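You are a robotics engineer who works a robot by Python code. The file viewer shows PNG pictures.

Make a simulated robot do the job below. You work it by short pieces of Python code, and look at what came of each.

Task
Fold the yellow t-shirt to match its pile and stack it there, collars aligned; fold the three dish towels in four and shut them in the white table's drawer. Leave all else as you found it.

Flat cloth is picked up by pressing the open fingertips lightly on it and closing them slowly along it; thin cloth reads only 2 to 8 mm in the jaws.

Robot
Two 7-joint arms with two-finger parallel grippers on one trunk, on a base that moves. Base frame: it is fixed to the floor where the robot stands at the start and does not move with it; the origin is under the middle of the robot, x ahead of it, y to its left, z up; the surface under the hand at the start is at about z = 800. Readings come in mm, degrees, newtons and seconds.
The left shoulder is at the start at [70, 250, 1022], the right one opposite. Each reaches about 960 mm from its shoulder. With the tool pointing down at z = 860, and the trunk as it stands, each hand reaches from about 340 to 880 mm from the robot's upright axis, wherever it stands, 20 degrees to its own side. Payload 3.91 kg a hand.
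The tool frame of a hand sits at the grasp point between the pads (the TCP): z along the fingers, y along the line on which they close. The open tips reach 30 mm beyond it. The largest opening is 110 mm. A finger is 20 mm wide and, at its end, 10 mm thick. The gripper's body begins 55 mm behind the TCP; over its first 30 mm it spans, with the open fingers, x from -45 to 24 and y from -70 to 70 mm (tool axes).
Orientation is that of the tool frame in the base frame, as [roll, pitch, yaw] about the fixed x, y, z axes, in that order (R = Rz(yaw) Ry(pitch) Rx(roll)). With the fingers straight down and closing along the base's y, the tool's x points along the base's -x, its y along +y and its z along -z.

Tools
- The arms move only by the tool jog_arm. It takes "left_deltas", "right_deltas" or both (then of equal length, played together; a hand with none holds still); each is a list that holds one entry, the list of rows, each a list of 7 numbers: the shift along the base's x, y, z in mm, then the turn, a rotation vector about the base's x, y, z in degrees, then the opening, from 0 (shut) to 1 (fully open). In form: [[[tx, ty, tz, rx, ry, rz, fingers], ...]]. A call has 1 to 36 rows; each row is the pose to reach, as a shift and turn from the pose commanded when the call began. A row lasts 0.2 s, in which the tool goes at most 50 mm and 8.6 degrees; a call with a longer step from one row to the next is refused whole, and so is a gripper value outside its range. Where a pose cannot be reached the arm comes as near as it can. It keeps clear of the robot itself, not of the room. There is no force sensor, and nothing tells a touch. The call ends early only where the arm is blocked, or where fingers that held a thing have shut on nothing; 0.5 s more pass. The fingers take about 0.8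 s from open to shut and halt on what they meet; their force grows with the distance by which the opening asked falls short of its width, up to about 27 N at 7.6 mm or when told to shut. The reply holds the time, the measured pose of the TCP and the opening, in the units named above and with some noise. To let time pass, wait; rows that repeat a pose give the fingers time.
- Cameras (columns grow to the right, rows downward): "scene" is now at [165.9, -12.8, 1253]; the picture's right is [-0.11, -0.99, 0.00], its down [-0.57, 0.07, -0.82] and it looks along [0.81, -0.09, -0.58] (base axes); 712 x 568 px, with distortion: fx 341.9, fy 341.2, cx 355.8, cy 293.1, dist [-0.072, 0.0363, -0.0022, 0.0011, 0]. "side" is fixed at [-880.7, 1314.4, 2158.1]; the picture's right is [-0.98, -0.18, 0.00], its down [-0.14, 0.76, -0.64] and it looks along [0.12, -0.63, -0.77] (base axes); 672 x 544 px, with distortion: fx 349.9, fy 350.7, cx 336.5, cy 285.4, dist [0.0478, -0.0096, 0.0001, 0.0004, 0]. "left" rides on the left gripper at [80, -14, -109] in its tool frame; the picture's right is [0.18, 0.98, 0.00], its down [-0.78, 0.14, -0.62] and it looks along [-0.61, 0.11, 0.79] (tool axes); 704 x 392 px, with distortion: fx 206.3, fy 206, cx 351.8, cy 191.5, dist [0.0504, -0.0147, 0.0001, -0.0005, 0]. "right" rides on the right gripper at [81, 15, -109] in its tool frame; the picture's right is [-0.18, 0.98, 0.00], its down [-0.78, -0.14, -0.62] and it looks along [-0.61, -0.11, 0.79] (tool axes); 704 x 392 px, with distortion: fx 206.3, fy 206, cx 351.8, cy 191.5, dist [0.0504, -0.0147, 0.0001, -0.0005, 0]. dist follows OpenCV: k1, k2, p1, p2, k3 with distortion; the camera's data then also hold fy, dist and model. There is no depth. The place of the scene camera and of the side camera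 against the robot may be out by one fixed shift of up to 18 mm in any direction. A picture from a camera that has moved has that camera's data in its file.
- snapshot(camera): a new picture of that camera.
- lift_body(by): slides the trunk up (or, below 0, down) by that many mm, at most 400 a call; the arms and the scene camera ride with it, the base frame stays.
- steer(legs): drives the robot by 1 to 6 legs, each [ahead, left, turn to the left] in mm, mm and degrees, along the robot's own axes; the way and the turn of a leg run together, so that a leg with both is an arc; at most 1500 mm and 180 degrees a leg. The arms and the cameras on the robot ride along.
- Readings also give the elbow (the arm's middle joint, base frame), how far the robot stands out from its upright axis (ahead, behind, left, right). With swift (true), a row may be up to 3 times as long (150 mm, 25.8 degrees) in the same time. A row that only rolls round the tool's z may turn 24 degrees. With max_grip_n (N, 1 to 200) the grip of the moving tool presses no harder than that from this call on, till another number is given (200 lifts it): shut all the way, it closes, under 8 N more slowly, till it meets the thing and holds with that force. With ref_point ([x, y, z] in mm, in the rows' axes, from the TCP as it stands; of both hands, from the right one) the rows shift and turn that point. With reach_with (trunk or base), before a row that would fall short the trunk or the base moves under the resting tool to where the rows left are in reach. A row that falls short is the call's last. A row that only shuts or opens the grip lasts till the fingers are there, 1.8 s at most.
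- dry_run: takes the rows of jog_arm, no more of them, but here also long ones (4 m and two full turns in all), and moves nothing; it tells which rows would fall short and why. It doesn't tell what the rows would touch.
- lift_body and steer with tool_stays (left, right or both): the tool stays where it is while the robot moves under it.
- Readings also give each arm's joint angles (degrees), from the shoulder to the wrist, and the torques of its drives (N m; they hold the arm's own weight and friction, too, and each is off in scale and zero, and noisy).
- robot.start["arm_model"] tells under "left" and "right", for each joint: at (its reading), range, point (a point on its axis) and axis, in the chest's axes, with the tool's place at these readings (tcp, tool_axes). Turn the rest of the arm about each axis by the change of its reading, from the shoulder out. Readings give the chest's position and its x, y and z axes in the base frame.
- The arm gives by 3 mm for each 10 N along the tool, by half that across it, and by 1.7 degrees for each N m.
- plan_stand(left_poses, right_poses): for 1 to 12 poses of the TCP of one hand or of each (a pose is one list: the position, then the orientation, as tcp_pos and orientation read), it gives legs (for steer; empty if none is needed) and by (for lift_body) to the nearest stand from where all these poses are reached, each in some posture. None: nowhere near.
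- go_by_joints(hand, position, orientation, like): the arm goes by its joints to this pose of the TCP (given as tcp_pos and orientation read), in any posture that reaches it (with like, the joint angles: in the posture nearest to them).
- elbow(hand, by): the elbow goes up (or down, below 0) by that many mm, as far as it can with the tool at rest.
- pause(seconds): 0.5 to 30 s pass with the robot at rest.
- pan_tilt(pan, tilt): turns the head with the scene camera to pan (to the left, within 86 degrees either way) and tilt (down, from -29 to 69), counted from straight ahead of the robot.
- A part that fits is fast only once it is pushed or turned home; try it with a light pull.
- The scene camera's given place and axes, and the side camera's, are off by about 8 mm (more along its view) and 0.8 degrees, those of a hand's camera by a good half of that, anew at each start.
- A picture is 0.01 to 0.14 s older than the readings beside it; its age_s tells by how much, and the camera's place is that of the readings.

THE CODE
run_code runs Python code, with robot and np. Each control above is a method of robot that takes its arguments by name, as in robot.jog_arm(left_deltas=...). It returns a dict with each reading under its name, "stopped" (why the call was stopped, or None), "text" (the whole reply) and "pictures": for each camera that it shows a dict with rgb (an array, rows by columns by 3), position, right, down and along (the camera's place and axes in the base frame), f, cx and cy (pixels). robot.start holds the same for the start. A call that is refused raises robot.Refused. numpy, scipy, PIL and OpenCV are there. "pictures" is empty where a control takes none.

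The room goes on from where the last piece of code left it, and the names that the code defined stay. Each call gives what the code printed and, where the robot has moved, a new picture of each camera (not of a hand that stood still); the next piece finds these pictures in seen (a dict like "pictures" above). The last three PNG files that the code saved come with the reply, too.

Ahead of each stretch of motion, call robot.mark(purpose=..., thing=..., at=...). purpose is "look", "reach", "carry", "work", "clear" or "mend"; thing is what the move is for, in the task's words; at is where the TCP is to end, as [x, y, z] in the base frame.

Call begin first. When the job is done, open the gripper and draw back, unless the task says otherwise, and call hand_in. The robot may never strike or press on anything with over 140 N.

Request:
begin()

```text
The code runs in /workdir/runs/start0.
time_s: 0.0
left_tcp_pos: [623.3, 247.2, 1013.4]
left_orientation: [-179.9, -0.2, 179.9]
left_grip_width: 110.0
left_joint angles: [114.8, 41.7, -99.2, 88.6, 108.3, -97.8, 46.6]
left_joint torques: [22.9, -4.46, 12.22, -2.97, -0.17, -0.16, 0.08]
left_elbow: [355.0, 501.0, 1148.9]
right_tcp_pos: [616.4, -286.8, 950.2]
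right_orientation: [179.8, 0.3, 179.9]
right_grip_width: 110.0
right_joint angles: [103.3, 48.6, -90.9, 93.9, 99.2, -97.9, 46.0]
right_joint torques: [19.39, -5.44, 11.91, -1.58, 0.11, -0.23, -0.15]
right_elbow: [341.9, -537.0, 1085.0]
trunk travel left (down, up): [-457.0, 483.0]
robot x, y, heading: [-4.2, 0.3, 0.0]
stands out: [680.0, 290.0, 580.0, 610.0]
chest position: [4.4, -0.3, 1021.0]
chest axes: [[1.0, 0.0, -0.0042], [0.0, 1.0, 0.0002], [0.0042, -0.0002, 1.0]]
head pan, tilt: [-6.5, 35.0]
at 0 s; pictures: scene, right, left, side
```

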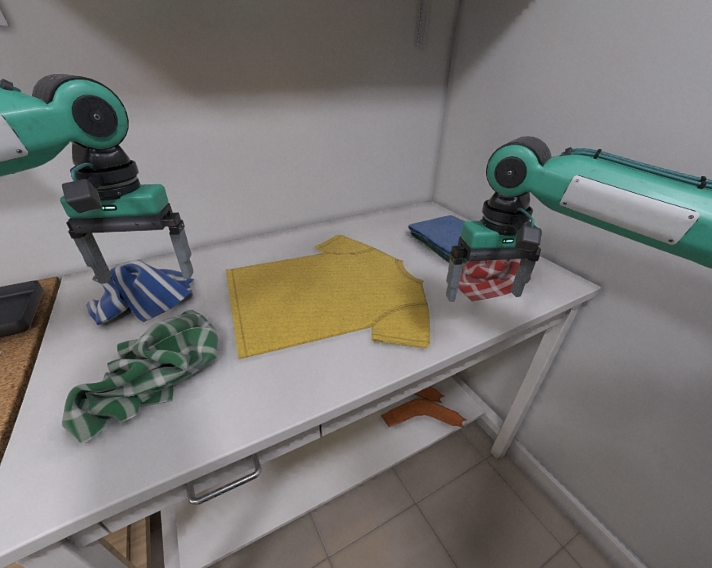

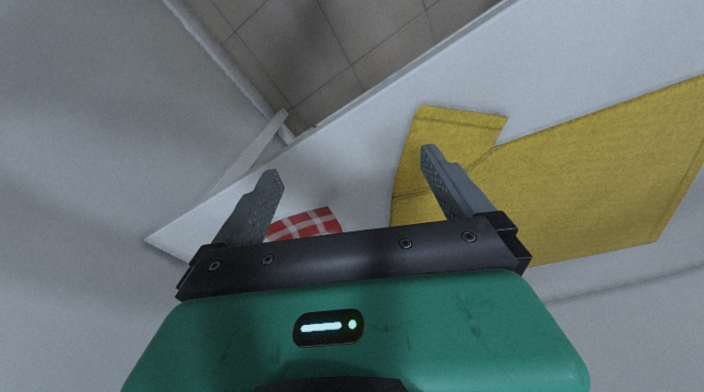

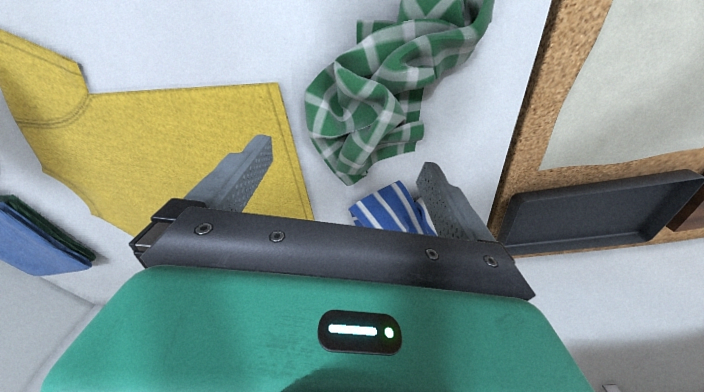

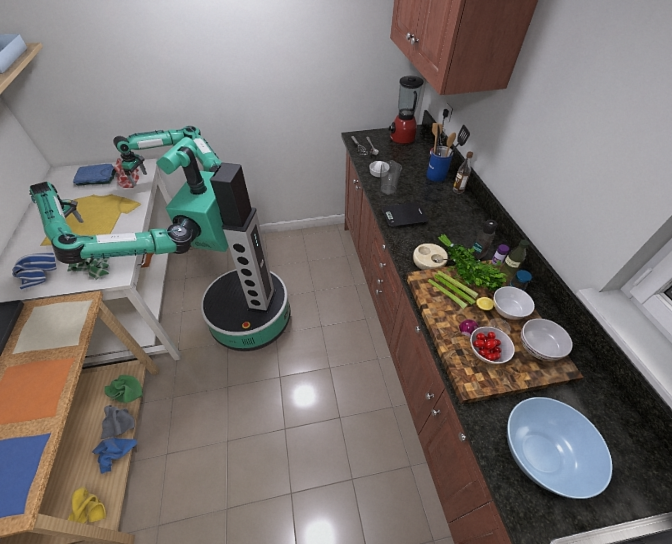

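```python
import cv2, json
from PIL import Image
print(robot.start.keys())
for k,v in robot.start.items():
    if k not in('pictures','text'): print(k,v)
for k,v in robot.start['pictures'].items():
    print(k,{a:b for a,b in v.items() if a!='rgb'})
print([m for m in dir(robot) if not m.startswith('_')])
```

```text
dict_keys(['stopped', 'text', 'time_s', 'left_tcp_pos', 'left_orientation', 'left_grip_width', 'left_joint angles', 'left_joint torques', 'left_elbow', 'right_tcp_pos', 'right_orientation', 'right_grip_width', 'right_joint angles', 'right_joint torques', 'right_elbow', 'trunk travel left (down, up)', 'robot x, y, heading', 'stands out', 'chest position', 'chest axes', 'head pan, tilt', 'pictures', 'arm_model'])
stopped None
time_s 0.0
left_tcp_pos [623.3, 247.2, 1013.4]
left_orientation [-179.9, -0.2, 179.9]
left_grip_width 110.0
left_joint angles [114.8, 41.7, -99.2, 88.6, 108.3, -97.8, 46.6]
left_joint torques [22.9, -4.46, 12.22, -2.97, -0.17, -0.16, 0.08]
left_elbow [355.0, 501.0, 1148.9]
right_tcp_pos [616.4, -286.8, 950.2]
right_orientation [179.8, 0.3, 179.9]
right_grip_width 110.0
right_joint angles [103.3, 48.6, -90.9, 93.9, 99.2, -97.9, 46.0]
right_joint torques [19.39, -5.44, 11.91, -1.58, 0.11, -0.23, -0.15]
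right_elbow [341.9, -537.0, 1085.0]
trunk travel left (down, up) [-457.0, 483.0]
robot x, y, heading [-4.2, 0.3, 0.0]
stands out [680.0, 290.0, 580.0, 610.0]
chest position [4.4, -0.3, 1021.0]
chest axes [[1.0, 0.0, -0.0042], [0.0, 1.0, 0.0002], [0.0042, -0.0002, 1.0]]
head pan, tilt [-6.5, 35.0]
arm_model {'left': {'at': [114.77, 41.65, -99.19, 88.64, 108.3, -97.76, 46.63], 'range': [[-66.0, 170.0], [-23.0, 147.0], [-147.0, 147.0], [2.0, 144.0], [-164.0, 164.0], [-115.0, 115.0], [-172.0, 172.0]], 'point': [[65.7, 174.6, 0.6], [65.7, 250.2, 0.6], [147.0, 329.9, 38.5], [349.8, 501.3, 129.5], [443.3, 429.5, 152.4], [613.9, 247.9, 187.6], [614.2, 247.8, 132.6]], 'axis': [[0.0, -1.0, 0.0002], [-0.4228, 0.0001, 0.9062], [-0.6771, -0.6647, -0.3158], [0.3211, 0.1192, -0.9395], [-0.678, 0.7216, -0.1402], [-0.7286, -0.6849, -0.0017], [-0.0049, 0.0026, 1.0]], 'slides': [False, False, False, False, False, False, False], 'tcp': [614.8, 247.4, -2.4], 'tool_axes': [[-1.0, 0.0025, -0.0049], [0.0025, 1.0, -0.0026], [0.0049, -0.0026, -1.0]]}, 'right': {'at': [103.28, 48.55, -90.88, 93.91, 99.2, -97.88, 46.04], 'range': [[-66.0, 170.0], [-23.0, 147.0], [-147.0, 147.0], [2.0, 144.0], [-164.0, 164.0], [-115.0, 115.0], [-172.0, 172.0]], 'point': [[65.7, -174.2, 0.6], [65.7, -249.8, 0.7], [143.0, -339.8, 19.2], [337.8, -536.4, 65.8], [433.0, -466.2, 86.8], [605.7, -287.2, 124.3], [606.5, -287.0, 69.3]], 'axis': [[0.0, -1.0, 0.0002], [0.2337, -0.0002, -0.9723], [0.6436, -0.7495, 0.1548], [-0.2226, 0.0103, 0.9749], [0.6867, 0.7115, 0.1493], [0.7187, -0.6953, 0.0074], [0.0139, 0.0037, -0.9999]], 'slides': [False, False, False, False, False, False, False], 'tcp': [608.4, -286.5, -65.7], 'tool_axes': [[-0.9999, 0.0015, -0.0139], [0.0015, 1.0, 0.0037], [0.0139, 0.0037, -0.9999]]}}
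scene {'position': array([ 165.9,  -12.8, 1253. ]), 'right': array([-1.137e-01, -9.935e-01,  3.000e-04]), 'down': array([-0.5737,  0.0654, -0.8164]), 'along': array([ 0.8111, -0.093 , -0.5775]), 'f': 341.9, 'cx': 355.8, 'cy': 293.1, 'fy': 341.2, 'dist': array([-0.072 ,  0.0363, -0.0022,  0.0011,  0.    ]), 'model': 'radial', 'age_s': 0.047}
right {'position': array([ 535. , -272.1, 1058.3]), 'right': array([0.179 , 0.9838, 0.005 ]), 'down': array([ 0.772 , -0.1435,  0.6192]), 'along': array([ 0.6099, -0.107 , -0.7852]), 'f': 206.3, 'cx': 351.8, 'cy': 191.5, 'fy': 206.0, 'dist': array([ 0.0504, -0.0147,  0.0001, -0.0005,  0.    ]), 'model': 'radial', 'age_s': 0.05}
left {'position': array([ 544. ,  233.6, 1122.5]), 'right': array([-0.1767,  0.9842, -0.0017]), 'down': array([0.7779, 0.1407, 0.6124]), 'along': array([ 0.603 ,  0.1069, -0.7905]), 'f': 206.3, 'cx': 351.8, 'cy': 191.5, 'fy': 206.0, 'dist': array([ 0.0504, -0.0147,  0.0001, -0.0005,  0.    ]), 'model': 'radial', 'age_s': 0.03}
side {'position': array([-880.7, 1314.4, 2158.1]), 'right': array([-0.9836, -0.1803,  0.    ]), 'down': array([-0.1385,  0.7558, -0.6399]), 'along': array([ 0.1153, -0.6294, -0.7684]), 'f': 349.9, 'cx': 336.5, 'cy': 285.4, 'fy': 350.7, 'dist': array([ 0.0478, -0.0096,  0.0001,  0.0004,  0.    ]), 'model': 'radial', 'age_s': 0.076}
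['Refused', 'start']
at 0 s; pictures: none, as the robot has not moved
```

```python
import cv2, json, time
from PIL import Image
from scipy.spatial.transform import Rotation as Rot
def K(c): return np.array([[c['f'],0,c['cx']],[0,c['fy'],c['cy']],[0,0,1.]])
def Rc(c): return np.stack([c['right'],c['down'],c['along']],1)
def ray(c,uv):
    uv=np.array(uv,float).reshape(-1,1,2)
    n=cv2.undistortPointsIter(uv,K(c),np.array(c['dist'],float),None,None,(3,50,1e-9)).reshape(-1,2)
    d=np.c_[n,np.ones(len(n))]@Rc(c).T
    return d/np.linalg.norm(d,axis=1,keepdims=True)
def onz(c,uv,z):
    d=ray(c,uv); p=np.array(c['position'])
    t=(z-p[2])/d[:,2]
    return p+d*t[:,None]
def proj(c,P):
    P=np.array(P,float).reshape(-1,3)
    q=(P-np.array(c['position']))@Rc(c)
    uv,_=cv2.projectPoints(q,np.zeros(3),np.zeros(3),K(c),np.array(c['dist'],float))
    return uv.reshape(-1,2)
def tri(obs):
    A=np.zeros((3,3));b=np.zeros(3)
    for c,uv in obs:
        d=ray(c,uv)[0];M=np.eye(3)-np.outer(d,d);A+=M;b+=M@np.array(c['position'])
    P=np.linalg.solve(A,b)
    return P,[np.linalg.norm(proj(c,P)[0]-uv) for c,uv in obs]
def crop(c,x0,y0,x1,y1,s=4,name='crop.png',grid=20):
    im=c['rgb'][y0:y1,x0:x1]
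    im=cv2.resize(im,None,fx=s,fy=s,interpolation=cv2.INTER_CUBIC)
    im=np.ascontiguousarray(im)
    if grid:
        for x in range((x0//grid+1)*grid,x1,grid):
            X=int((x-x0+.5)*s);cv2.line(im,(X,0),(X,7),(255,0,0),1);cv2.putText(im,str(x),(X-12,18),0,.35,(255,0,0),1)
        for y in range((y0//grid+1)*grid,y1,grid):
            Y=int((y-y0+.5)*s);cv2.line(im,(0,Y),(7,Y),(255,0,0),1);cv2.putText(im,str(y),(9,Y+4),0,.35,(255,0,0),1)
    Image.fromarray(im).save(name)
S0=robot.start['pictures']
crop(S0['scene'],200,180,620,400,3,'a.png')
crop(S0['scene'],0,240,340,568,3,'b.png')
crop(S0['side'],0,110,300,400,4,'c.png')
np.set_printoptions(precision=1,suppress=True,linewidth=150)
print(onz(S0['scene'],[[600,289],[433,203],[58,278],[0,465],[0,565],[228,270],[239,358],[373,341],[429,347]],800))
```

```text
[[ 751.2 -668.2  800. ]
 [1343.6 -434.9  800. ]
 [ 951.2  658.7  800. ]
 [ 450.9  443.1  800. ]
 [ 334.8  357.1  800. ]
 [ 940.9  228.4  800. ]
 [ 621.8  149.5  800. ]
 [ 640.  -100.4  800. ]
 [ 611.4 -202.6  800. ]]
at 0 s; pictures: a.png, b.png, c.png
```

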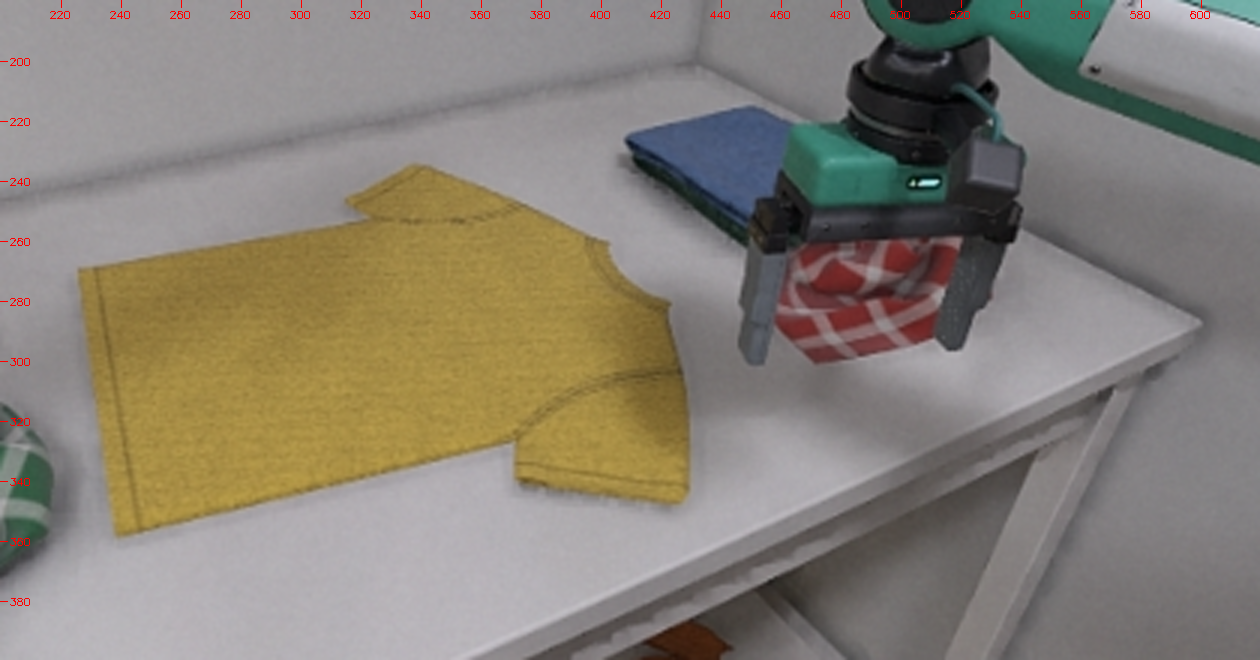

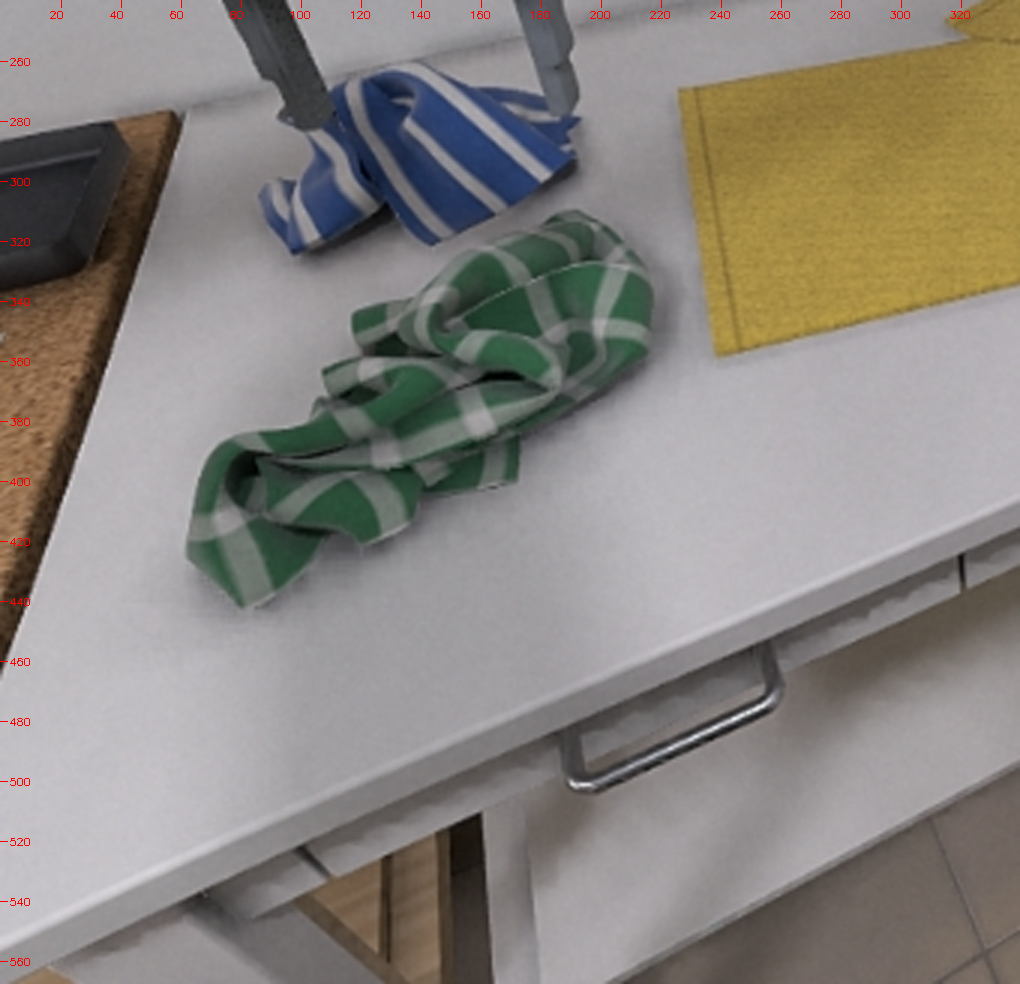

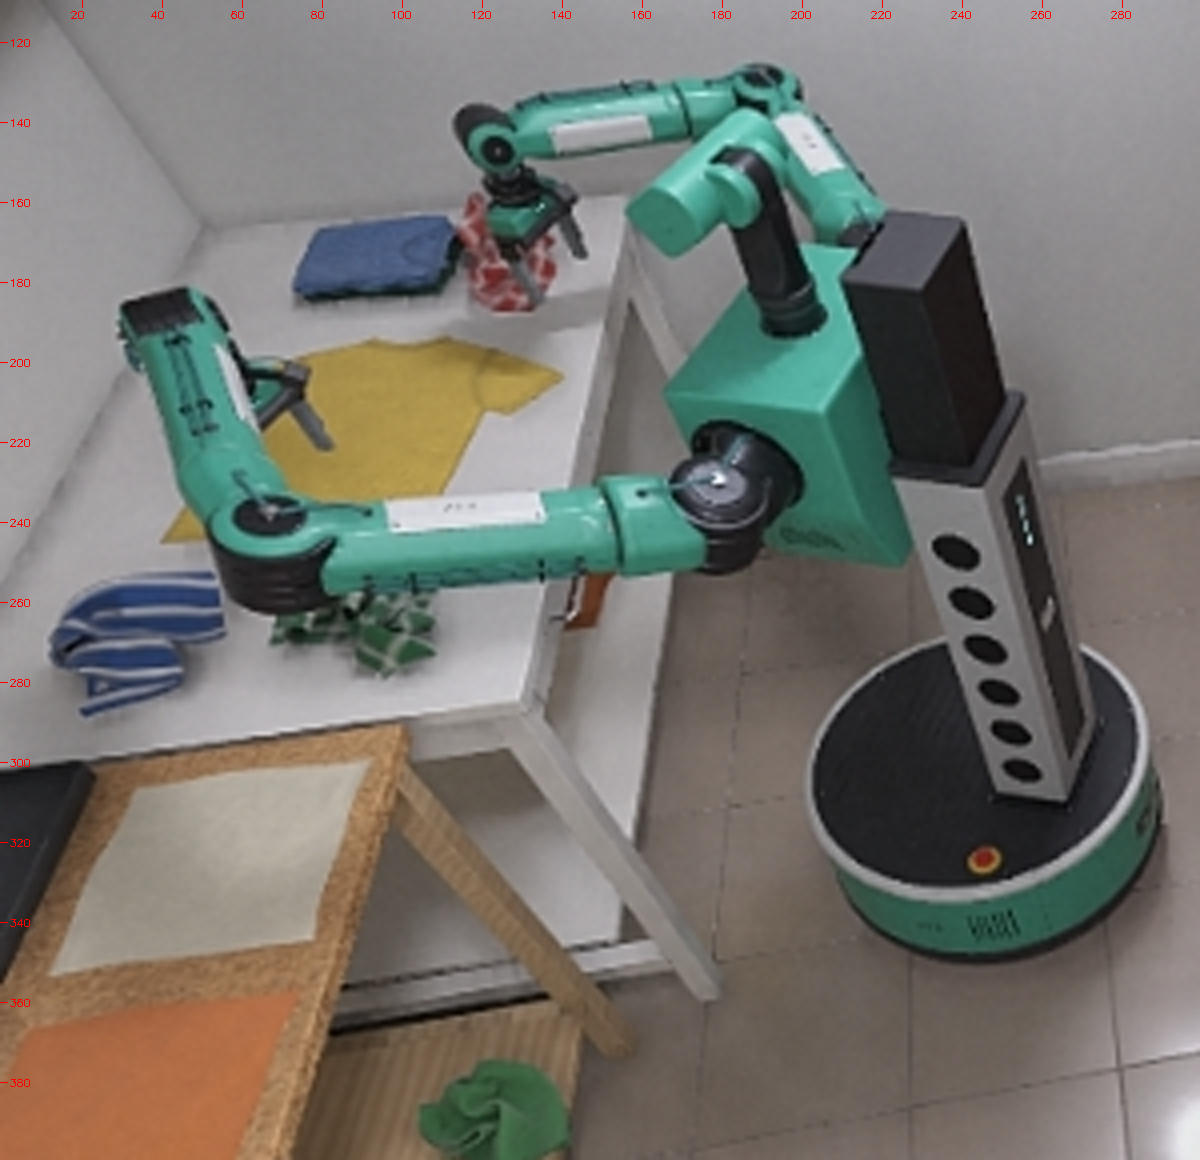

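```python
crop(S0['left'],0,0,500,300,2,'a.png')
crop(S0['right'],120,40,704,300,2,'b.png')
for nm,o in dict(hem_near=[(S0['scene'],(238.5,358)),(S0['left'],(279,83))],
   pit=[(S0['scene'],(371.5,326)),(S0['left'],(91,93)),(S0['right'],(495,146))],
   slv=[(S0['scene'],(372,341)),(S0['left'],(80,63)),(S0['right'],(508,117))],
   slv2=[(S0['scene'],(428.5,347)),(S0['right'],(419,105)),(S0['side'],(140.5,203.5))],
   hemfar=[(S0['scene'],(226,269)),(S0['right'],(657,241)),(S0['side'],(40,245))],
   corner=[(S0['scene'],(600,287)),(S0['right'],(144,240))]).items():
    print(nm,*tri(o))
```

```text
hem_near [617.6 147.2 805.9] [np.float64(1.0182000684320907), np.float64(1.296440896632205)]
pit [ 685.1 -107.2  803.4] [np.float64(2.259705340031042), np.float64(4.2850698679914965), np.float64(5.0711288727253585)]
slv [ 647.2 -101.7  801.4] [np.float64(3.3112917852796957), np.float64(5.369360518429438), np.float64(6.8816458147515425)]
slv2 [ 614.6 -206.5  806.8] [np.float64(4.692405463546711), np.float64(4.054441982050861), np.float64(1.115514239642017)]
hemfar [940.  224.9 809. ] [np.float64(3.1900445786819613), np.float64(3.399530102833977), np.float64(0.828300688022414)]
corner [ 761.3 -677.8  807.8] [np.float64(3.82107290008782), np.float64(6.348009119092209)]
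at 0 s; pictures: a.png, b.png
```

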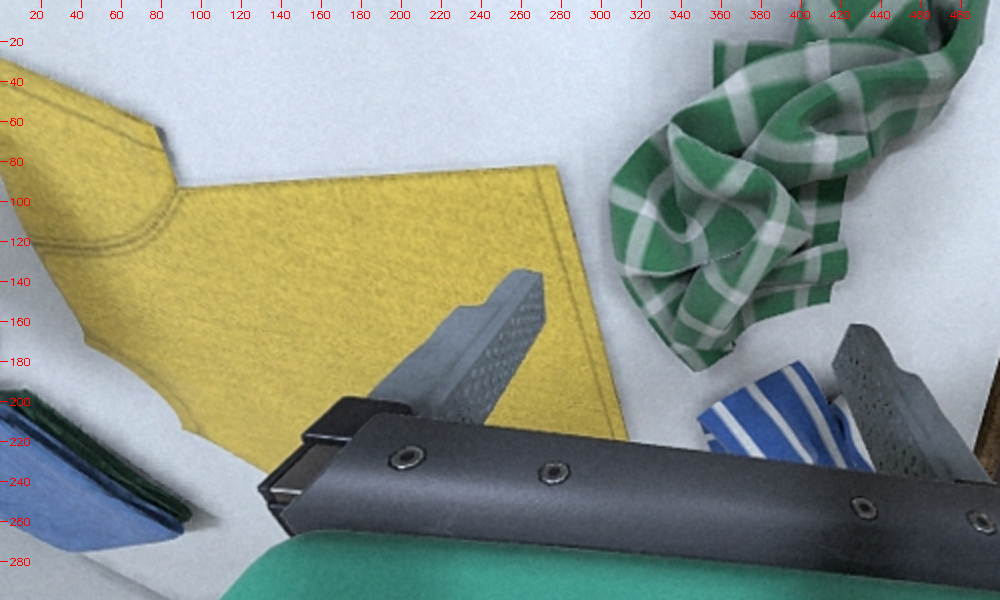

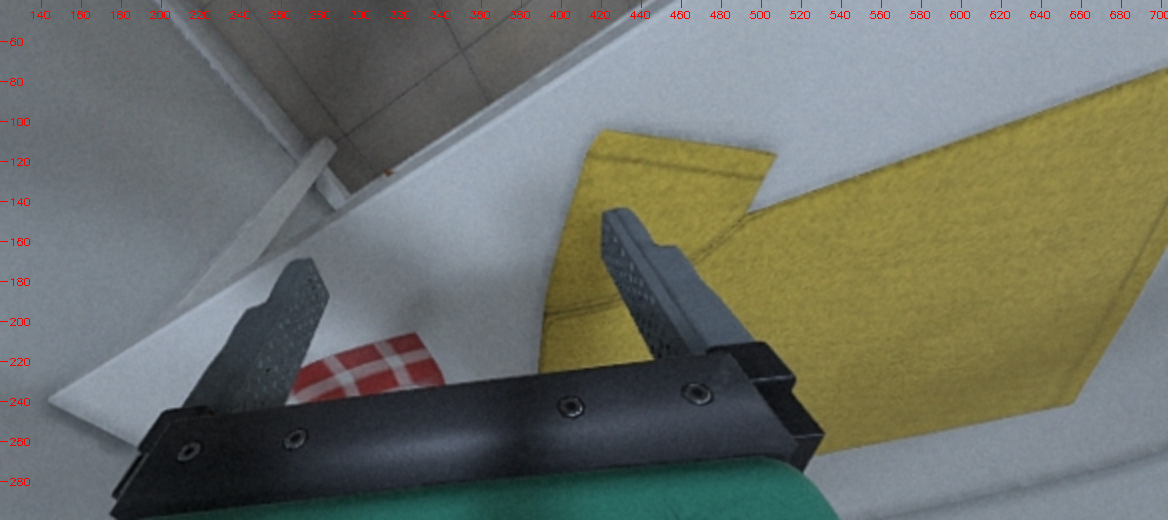

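```python
TH=np.radians(22.1)
RT=np.array([[np.cos(TH),-np.sin(TH),0],[np.sin(TH),np.cos(TH),0],[0,0,1]])
def T2B(p): return np.array(p,float)@RT.T
def B2T(p): return np.array(p,float)@RT
def ortho(c,name=None,u0=400,u1=1150,v0=-980,v1=320,z=803,s=1.0,grid=50,pts=None):
    W=int((v1-v0)*s);H=int((u1-u0)*s)
    vv,uu=np.meshgrid(v1-(np.arange(W)+.5)/s,u1-(np.arange(H)+.5)/s)
    P=T2B(np.stack([uu,vv,np.full_like(uu,z)],-1).reshape(-1,3))
    q=(P-np.array(c['position']))@Rc(c)
    x=q[:,0]/q[:,2];y=q[:,1]/q[:,2];r2=x*x+y*y;k1,k2,p1,p2,k3=c['dist']
    f=1+k1*r2+k2*r2*r2
    xd=x*f+2*p1*x*y+p2*(r2+2*x*x);yd=y*f+p1*(r2+2*y*y)+2*p2*x*y
    mx=c['f']*xd+c['cx'];my=c['fy']*yd+c['cy']
    bad=(q[:,2]<=0)|(r2>(3.8 if c['f']<250 else 2.2));mx[bad]=-10;my[bad]=-10
    im=cv2.remap(c['rgb'],mx.reshape(H,W).astype(np.float32),my.reshape(H,W).astype(np.float32),cv2.INTER_CUBIC)
    if name:
        o=im.copy();ov=o.copy()
        if grid:
            for v in range(int(np.ceil(v0/grid))*grid,int(v1),grid):
                X=int((v1-v)*s);cv2.line(ov,(X,0),(X,H),(0,255,255),1)
            for u in range(int(np.ceil(u0/grid))*grid,int(u1),grid):
                Y=int((u1-u)*s);cv2.line(ov,(0,Y),(W,Y),(0,255,255),1)
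            o=cv2.addWeighted(o,.78,ov,.22,0)
            for v in range(int(np.ceil(v0/grid))*grid,int(v1),grid):
                X=int((v1-v)*s);cv2.putText(o,str(v),(X-14,12),0,.38,(255,0,0),1)
            for u in range(int(np.ceil(u0/grid))*grid,int(u1),grid):
                Y=int((u1-u)*s);cv2.putText(o,str(u),(2,Y+4),0,.38,(255,0,0),1)
        if pts is not None:
            for p in pts: cv2.circle(o,(int((v1-p[1])*s),int((u1-p[0])*s)),3,(255,0,255),-1)
        Image.fromarray(o).save(name)
    return im
ortho(S0['scene'],'a.png');ortho(S0['side'],'b.png');ortho(S0['left'],'c.png');
```

```text
at 0 s; pictures: a.png, b.png, c.png
```

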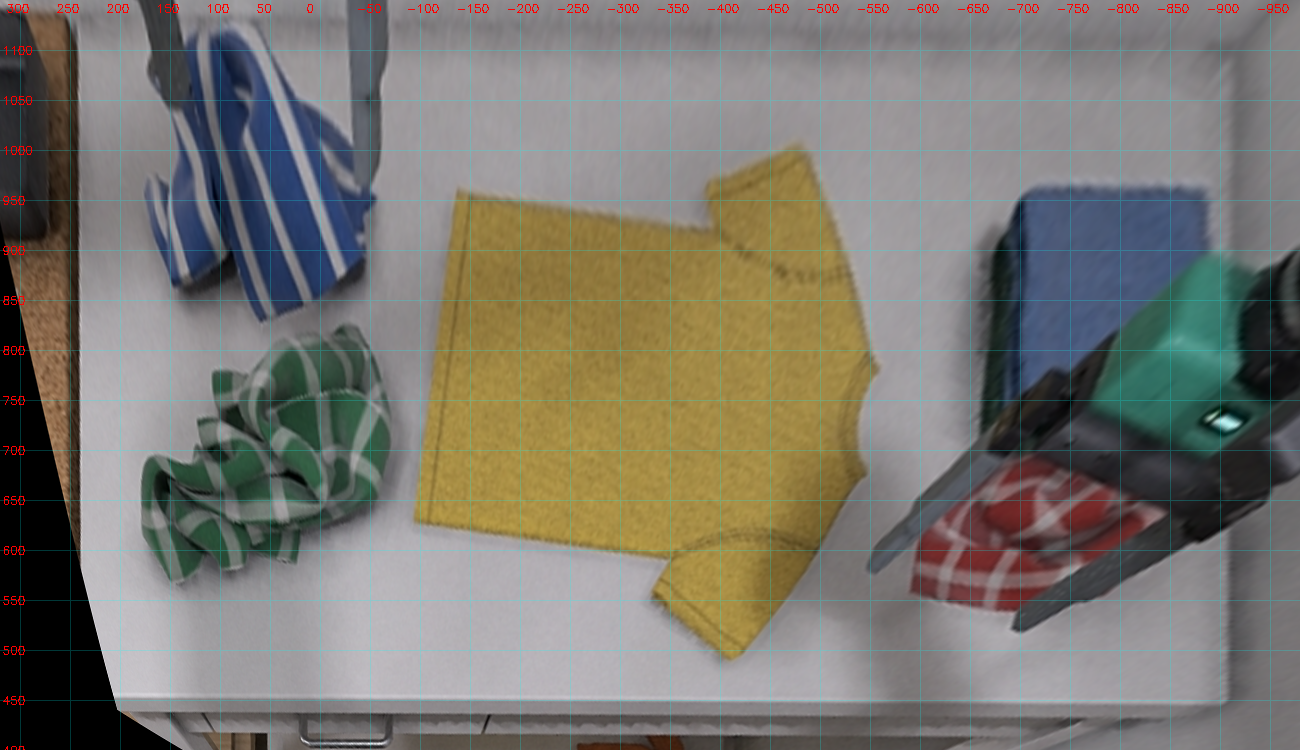

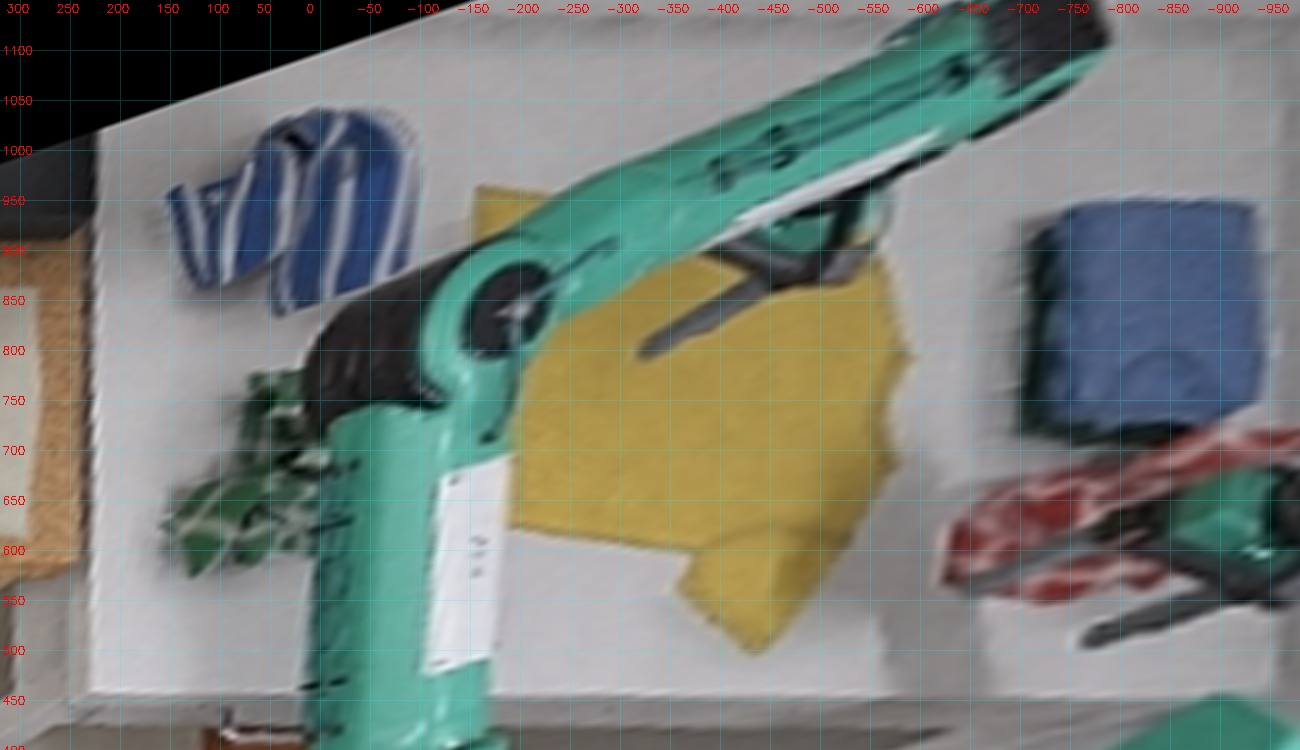

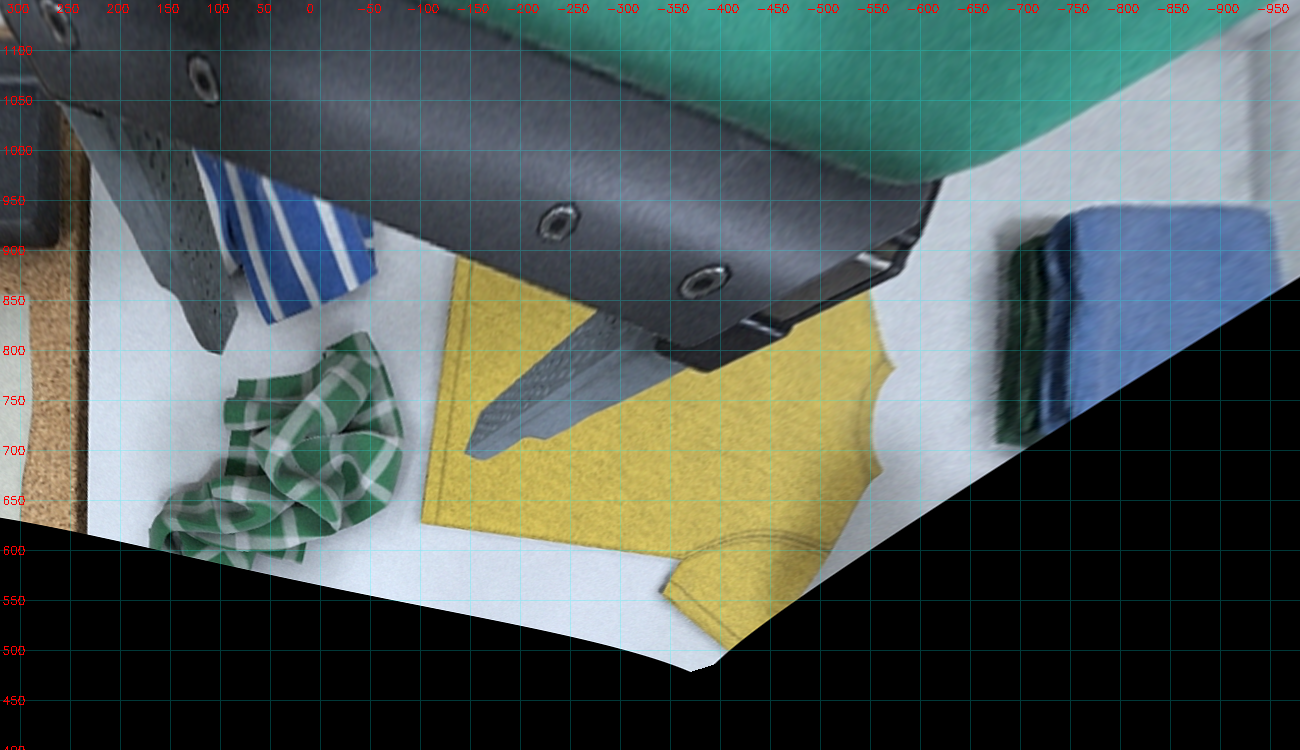

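```python
crop(S0['scene'],380,260,712,568,3,'a.png')
crop(S0['side'],60,150,170,215,10,'b.png',grid=10)
print('baseboard scene',B2T(onz(S0['scene'],[[510,458],[560,510],[615,566],[496,457]],0)))
print('baseboard side',B2T(onz(S0['side'],[[268,231],[340,223],[177,359]],0)))
print('wall/table', B2T(onz(S0['scene'],[[433,203],[600,289],[545,258]],803)))
r=robot.dry_run(right_deltas=[[[100,100,-100,0,0,0,1]]])
print(r['text'])
```

```text
baseboard scene [[ 457.8 -915.1    0. ]
 [ 243.9 -917.1    0. ]
 [  69.  -921.6    0. ]
 [ 487.5 -871.3    0. ]]
baseboard side [[-201.9 -973.7    0. ]
 [-873.5 -950.     0. ]
 [ 502.4  203.6    0. ]]
wall/table [[1075.1 -902.9  803. ]
 [ 442.6 -896.3  803. ]
 [ 605.3 -909.9  803. ]]
every row is in reach
at 0 s; pictures: scene, side, a.png, b.png
```

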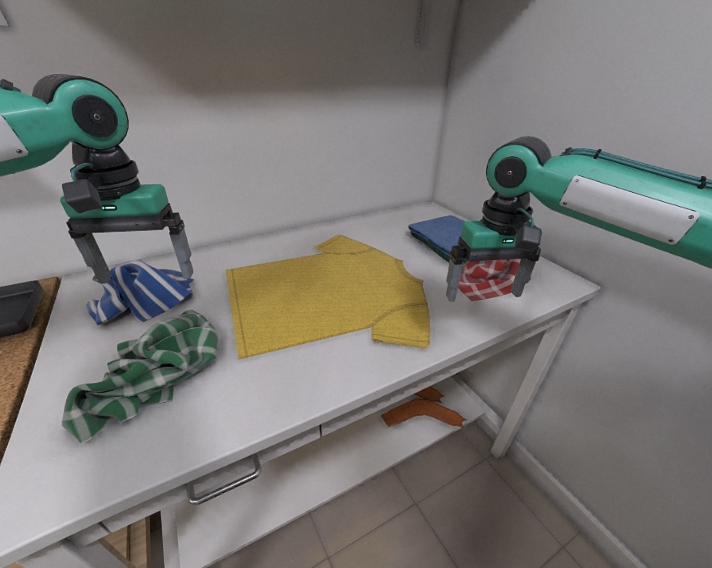

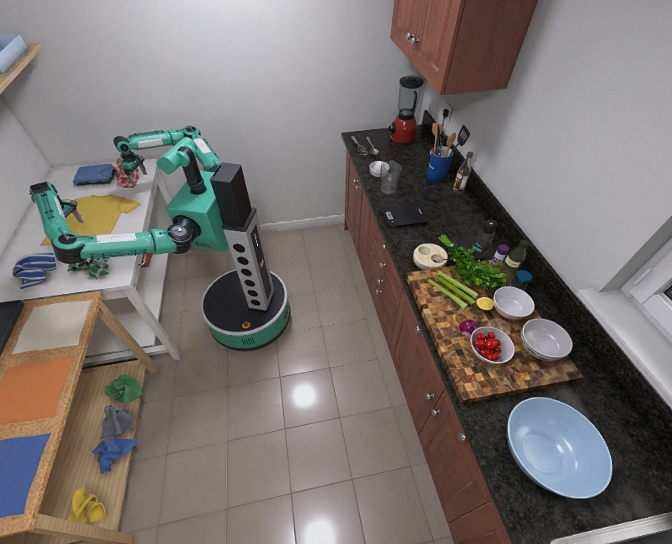

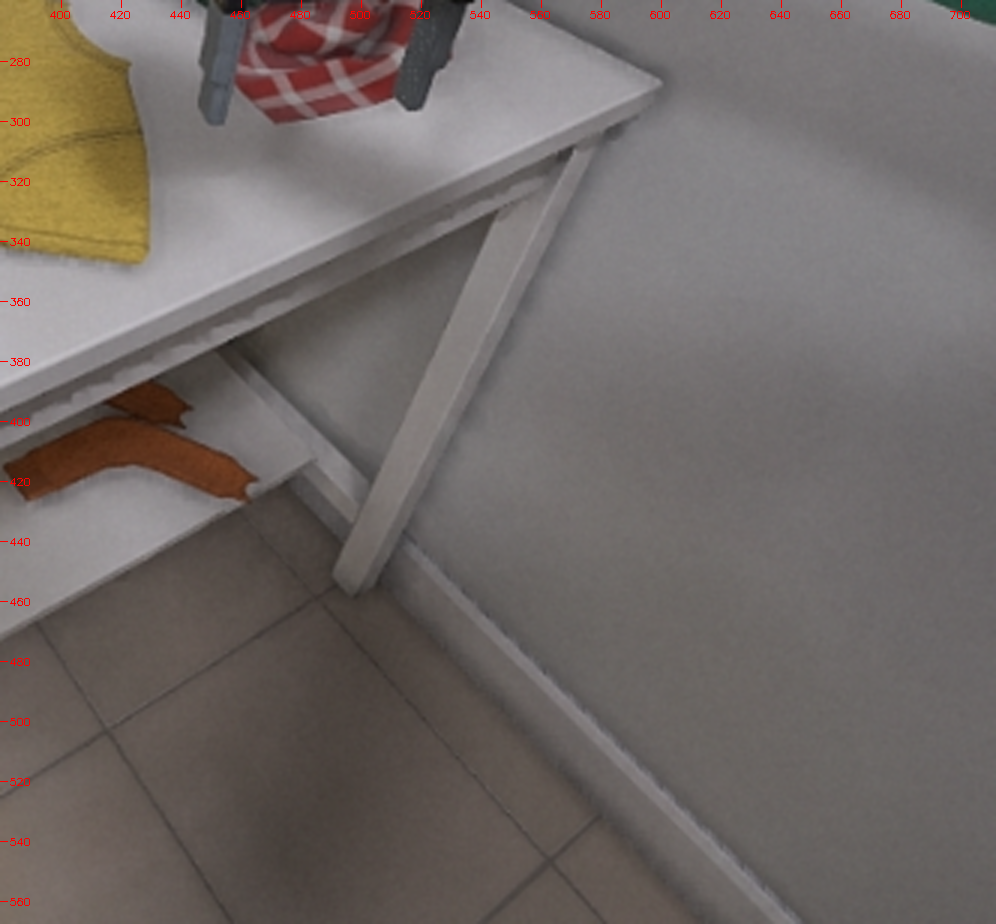

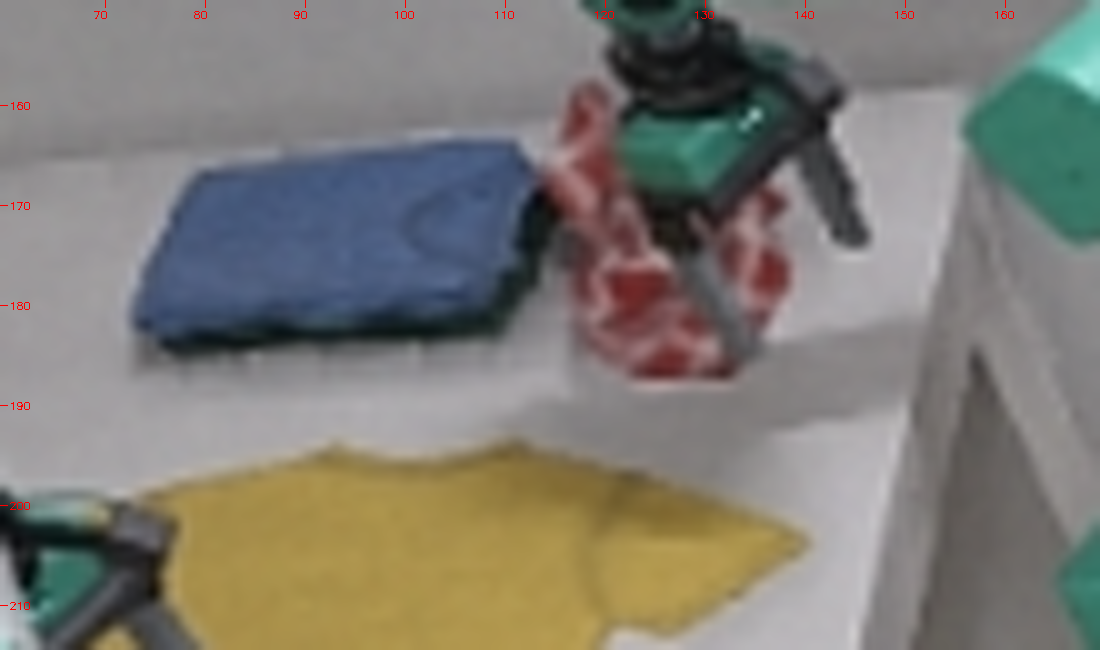

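```python
AM=robot.start['arm_model']
def fk(side,q):
    m=AM[side];R=np.eye(3);t=np.zeros(3);pts=[];axs=[]
    for i in range(7):
        p=np.array(m['point'][i]);a=np.array(m['axis'][i]);a=a/np.linalg.norm(a)
        pts.append(R@p+t);axs.append(R@a)
        Ri=Rot.from_rotvec(a*np.radians(q[i]-m['at'][i])).as_matrix()
        t=R@(p-Ri@p)+t;R=R@Ri
    return R@np.array(m['tcp'])+t,R@np.array(m['tool_axes']).T,np.array(pts),np.array(axs)
for s in('left','right'):
    p,R,pts,ax=fk(s,AM[s]['at']);print(s,np.linalg.norm(pts[3]-pts[1]),np.linalg.norm(pts[5]-pts[3]),np.linalg.norm(p-pts[5]))
    p,R,pts,ax=fk(s,[0]*7);print(p,R,pts,ax,sep='\n')
# base radius from side camera
print(B2T(onz(S0['side'],[[202,305],[290,302],[246,334],[246,270]],150)))
print(B2T(onz(S0['scene'],[[484,414],[380,470],[205,567]],150)))
print(tri([(S0['scene'],(484,414)),(S0['right'],(297,136))]))
```

```text
left 400.4737569429488 370.5886938372513 190.00278945320775
[  69.5  250.  -959.4]
[[-1.  0.  0.]
 [ 0.  1. -0.]
 [-0. -0. -1.]]
[[  65.7  174.6    0.6]
 [  65.7  250.2    0.6]
 [  66.2  250.1 -119.4]
 [  87.3  250.  -399.3]
 [  67.8  250.  -517.8]
 [  68.8  250.  -769.4]
 [  69.   250.  -824.4]]
[[ 0. -1.  0.]
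 [ 1. -0.  0.]
 [-0.  0.  1.]
 [-0. -1.  0.]
 [-0.  0.  1.]
 [-0. -1.  0.]
 [-0.  0.  1.]]
right 400.51963747112325 370.5311053069634 190.02047258124583
[  69.5 -250.1 -959.4]
[[-1.  0.  0.]
 [ 0.  1. -0.]
 [-0. -0. -1.]]
[[  65.7 -174.2    0.6]
 [  65.8 -249.8    0.6]
 [  66.2 -249.8 -119.5]
 [  87.3 -250.  -399.3]
 [  67.7 -250.  -517.9]
 [  68.7 -250.  -769.4]
 [  69.  -250.1 -824.4]]
[[ 0. -1.  0.]
 [-1. -0. -0.]
 [ 0. -0. -1.]
 [-0. -1.  0.]
 [ 0. -0. -1.]
 [-0. -1.  0.]
 [ 0. -0. -1.]]
[[ 309.6 -105.2  150. ]
 [-302.8   -4.5  150. ]
 [  15.8  201.5  150. ]
 [  -7.6 -381.5  150. ]]
[[ 592.1 -866.   150. ]
 [ 600.7 -410.7  150. ]
 [ 596.5  139.6  150. ]]
(array([ 879.2, -586.3,  140.9]), [np.float64(0.606257961602693), np.float64(0.48763117538909206)])
at 0 s; pictures: none, as the robot has not moved
```

```python
from scipy.optimize import least_squares
def Rz(a): return Rot.from_euler('z',a,degrees=True).as_matrix()
RD=np.diag([-1.,1,-1])
def toolR(yaw,tilt=0,tdir=0):
    # table frame. yaw 0: closing along v, camera toward robot. tilt: fingers point toward direction tdir
    ax=np.array([np.sin(np.radians(tdir)),-np.cos(np.radians(tdir)),0])
    return Rot.from_rotvec(ax*np.radians(tilt)).as_matrix()@Rz(yaw)@RD
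def ik(side,stand,p,R,q0=None,swivel=None,elbow_t=None):
    # stand=(u,v,heading,chest z) in table frame
    Rb=Rz(stand[2]);o=np.array([stand[0],stand[1],stand[3]])+Rb@np.array([8.,0,0])
    pc=Rb.T@(np.array(p,float)-o);Rc_=Rb.T@R
    rg=np.array(AM[side]['range']);q0=np.array(AM[side]['at'] if q0 is None else q0,float)
    q0=np.clip(q0,rg[:,0]+1,rg[:,1]-1)
    def f(q):
        P,RR,pts,_=fk(side,q)
        e=[*(P-pc),*(Rot.from_matrix(RR@Rc_.T).as_rotvec()*300),*((q-q0)*0.01)]
        if elbow_t is not None: e+=list((Rb@pts[3]+o-np.array(elbow_t))*0.02)
        return e
    r=least_squares(f,q0,bounds=(rg[:,0],rg[:,1]))
    P,RR,pts,_=fk(side,r.x)
    return r.x,np.linalg.norm(r.fun[:6]),Rb@pts[3]+o
print(toolR(0,30,0)[:,2])
for zc in(1021,1200,1300):
  st=(170,-240,-7.4,zc);print('chest',zc)
  for nm,p,R in[('near sleeve',(535,-385,830),toolR(90-7)),('near end',(850,-430,850),toolR(83,30,173)),('far sleeve',(975,-445,830),toolR(90)),('far end',(690,-420,850),toolR(83,30,-7))]:
    for et in(None,(300,-500,600),(300,-500,1800)):
        q,e,el=ik('right',st,p,R,elbow_t=et);print(nm,q.round(0),round(e,1),el.round(0))
```

```text
[ 0.5  0.  -0.9]
chest 1021
near sleeve [ 93.  35. -93. 133.  91. -87.   7.] 0.0 [ 517. -755. 1038.]
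near sleeve [  62.   30.  -63.  133.   81. -115.    5.] 0.2 [ 505. -721.  866.]
near sleeve [ 145.    4. -147.  133.  130.  -28.  -17.] 0.3 [ 446. -545. 1342.]
near end [  89.    8.  -88.   41.  106. -115.  -54.] 0.0 [ 602. -583. 1015.]
near end [  89.    8.  -88.   41.  105. -115.  -53.] 0.2 [ 602. -584. 1014.]
near end [ 106.   -1. -147.   41.  158.  -99.  -68.] 0.5 [ 598. -528. 1118.]
far sleeve [ 90.  -2. -94.  19.  94. -89. -76.] 0.0 [ 611. -515. 1024.]
far sleeve [  80.  -10.  -11.   20.   10. -100.  -84.] 0.8 [ 608. -478.  973.]
far sleeve [  98.   -6. -147.   21.  148.  -81.  -80.] 1.2 [ 609. -497. 1064.]
far end [ 101.   37. -104.  124.   63.  -79.    2.] 0.0 [ 506. -762. 1082.]
far end [  52.   26.  -49.  124.   37. -115.  -27.] 0.3 [ 485. -695.  807.]
far end [ 138.   12. -147.  124.   73.  -36.   21.] 0.3 [ 473. -602. 1306.]
chest 1200
near sleeve [  79.   32. -112.  126.   66.  -74.    8.] 0.0 [ 523. -738. 1131.]
near sleeve [  26.   26.  -54.  126.   41. -115.  -21.] 0.3 [ 361. -680.  877.]
near sleeve [ 111.    7. -147.  126.   74.  -35.   25.] 0.3 [ 580. -587. 1328.]
near end [  76.    1.  -93.   27.   99. -103.  -64.] 0.0 [ 598. -537. 1104.]
near end [  66.   -3.  -42.   27.   47. -115.  -68.] 0.4 [ 582. -512. 1050.]
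near end [  86.   -4. -147.   27.  153.  -93.  -72.] 0.7 [ 609. -507. 1161.]
far sleeve [ 76.  -8. -96.   6.  92. -75. -83.] 13.4 [ 600. -471. 1108.]
far sleeve [ 75.  -8. -73.   6.  70. -76. -83.] 13.4 [ 600. -472. 1108.]
far sleeve [  77.   -8. -109.    6.  106.  -74.  -83.] 13.4 [ 600. -472. 1109.]
far end [  87.   32. -118.  117.   41.  -69.   12.] 0.0 [ 531. -737. 1173.]
far end [ 10.  -0. -22. 117.  -8. -99. -70.] 0.0 [ 300. -499.  810.]
far end [ 110.   12. -147.  117.   43.  -47.   39.] 0.3 [ 574. -619. 1319.]
chest 1300
near sleeve [  72.   29. -118.  116.   57.  -66.    8.] 0.0 [ 522. -719. 1180.]
near sleeve [  -2.    6.  -30.  116.    4. -112.  -59.] 0.0 [ 214. -527.  901.]
near sleeve [  94.    9. -147.  116.   62.  -39.   28.] 0.2 [ 597. -601. 1314.]
near end [ 68.  -8. -94.   6.  96. -96. -76.] 15.3 [ 583. -469. 1156.]
near end [ 67.  -8. -70.   6.  72. -98. -76.] 15.3 [ 583. -471. 1155.]
near end [  69.   -8. -105.    6.  107.  -96.  -76.] 15.3 [ 583. -470. 1156.]
far sleeve [ 69.  -8. -94.   6.  89. -66. -83.] 38.4 [ 585. -472. 1161.]
far sleeve [ 69.  -8. -87.   6.  82. -66. -83.] 38.4 [ 585. -472. 1161.]
far sleeve [ 69.  -8. -96.   6.  91. -66. -83.] 38.4 [ 585. -472. 1161.]
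far end [  78.   28. -123.  108.   31.  -63.   17.] 0.0 [ 537. -714. 1216.]
far end [  4.   2. -23. 108.  -8. -83. -68.] 0.0 [ 257. -507.  903.]
far end [  95.   12. -147.  108.   33.  -50.   41.] 0.2 [ 592. -620. 1319.]
at 0 s; pictures: none, as the robot has not moved
```

```python
ST=dict(robot.start)
CMD={}
def eul(o): return Rot.from_euler('xyz',o,degrees=True).as_matrix()
def sync(r,sides=('left','right')):
    for s in sides:
        CMD[s]=dict(p=B2T(r[s+'_tcp_pos']),R=RT.T@eul(r[s+'_orientation']),g=CMD.get(s,{}).get('g',1.0))
sync(ST)
def upd(r):
    for k,v in r.items():
        if k not in('pictures','arm_model'): ST[k]=v
def stand():
    x,y,h=ST['robot x, y, heading'];p=B2T([x,y,0]);return (p[0],p[1],h-22.1,ST['chest position'][2])
def show():
    print('t',ST['time_s'],'stopped',ST['stopped'],'stand',np.round(stand(),1),'out',ST['stands out'])
    for s in('left','right'):
        print(' ',s,'tcp',B2T(ST[s+'_tcp_pos']),'cmd',CMD[s]['p'],'w',ST[s+'_grip_width'],'elb',B2T(ST[s+'_elbow']).round(0),'q',np.round(ST[s+'_joint angles']),'tq',np.round(ST[s+'_joint torques'],1))
def drive(u,v,h,**kw):
    s=stand();d=Rz(-s[2])@np.array([u-s[0],v-s[1],0]);th=h-s[2]
    d=Rz(-th/2)@d
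    if abs(th)>1e-3: d=d*(np.radians(th)/2)/np.sin(np.radians(th)/2)
    r=robot.steer(legs=[[float(d[0]),float(d[1]),float(th)]],**kw);upd(r);sync(r);return r
def lift(by,**kw):
    r=robot.lift_body(by=float(by),**kw);upd(r);sync(r);return r
def head(pan,tilt):
    r=robot.pan_tilt(pan=float(pan),tilt=float(tilt));upd(r);return r
def mark(purpose,thing,at): robot.mark(purpose=purpose,thing=thing,at=[float(x) for x in T2B(at)])
def snap(c='scene'):
    r=robot.snapshot(camera=c);return r['pictures'][c]
mark('reach','yellow t-shirt',(764,-604,1080))
lift(130);r=drive(185,-240,-7.4);print(r['text']);head(-20,50);show()
```

```text
time_s: 4.9
left_tcp_pos: [809.1, 238.7, 1143.5]
left_orientation: [-179.9, -0.2, -165.8]
left_grip_width: 110.0
left_joint angles: [114.9, 41.6, -99.4, 88.6, 108.5, -97.8, 46.6]
left_joint torques: [22.92, -3.85, 12.42, -3.2, -0.17, -0.1, 0.07]
left_elbow: [486.2, 418.0, 1279.8]
right_tcp_pos: [934.4, -280.7, 1080.5]
right_orientation: [179.8, 0.3, -165.8]
right_grip_width: 110.0
right_joint angles: [103.3, 48.6, -90.8, 93.9, 99.3, -98.0, 46.0]
right_joint torques: [19.45, -5.01, 12.35, -1.23, 0.04, -0.24, -0.12]
right_elbow: [730.9, -589.8, 1215.0]
trunk travel left (down, up): [-586.0, 354.0]
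robot x, y, heading: [267.6, -157.4, 14.1]
stands out: [680.0, 290.0, 580.0, 610.0]
chest position: [270.8, -154.0, 1150.6]
chest axes: [[0.9689, 0.2474, -0.0039], [-0.2474, 0.9689, 0.0001], [0.0038, 0.0009, 1.0]]
head pan, tilt: [-6.5, 35.0]
t 6.1 stopped None stand [ 188.6 -246.5   -8.  1150.6] out [680.0, 290.0, 580.0, 610.0]
  left tcp [ 839.9  -83.3 1143.2] cmd [ 839.5  -83.2 1143.5] w 110.0 elb [ 607.  205. 1279.] q [115.  42. -99.  89. 108. -98.  47.] tq [22.8 -4.2 12.3 -2.9 -0.2 -0.2  0.1]
  right tcp [ 760.5 -611.8 1080.3] cmd [ 760.1 -611.6 1080.5] w 110.0 elb [ 455. -821. 1215.] q [103.  49. -91.  94.  99. -98.  46.] tq [19.6 -4.8 12.3 -1.1  0.1 -0.3 -0. ]
at 6 s; pictures: scene, right, left, side
```

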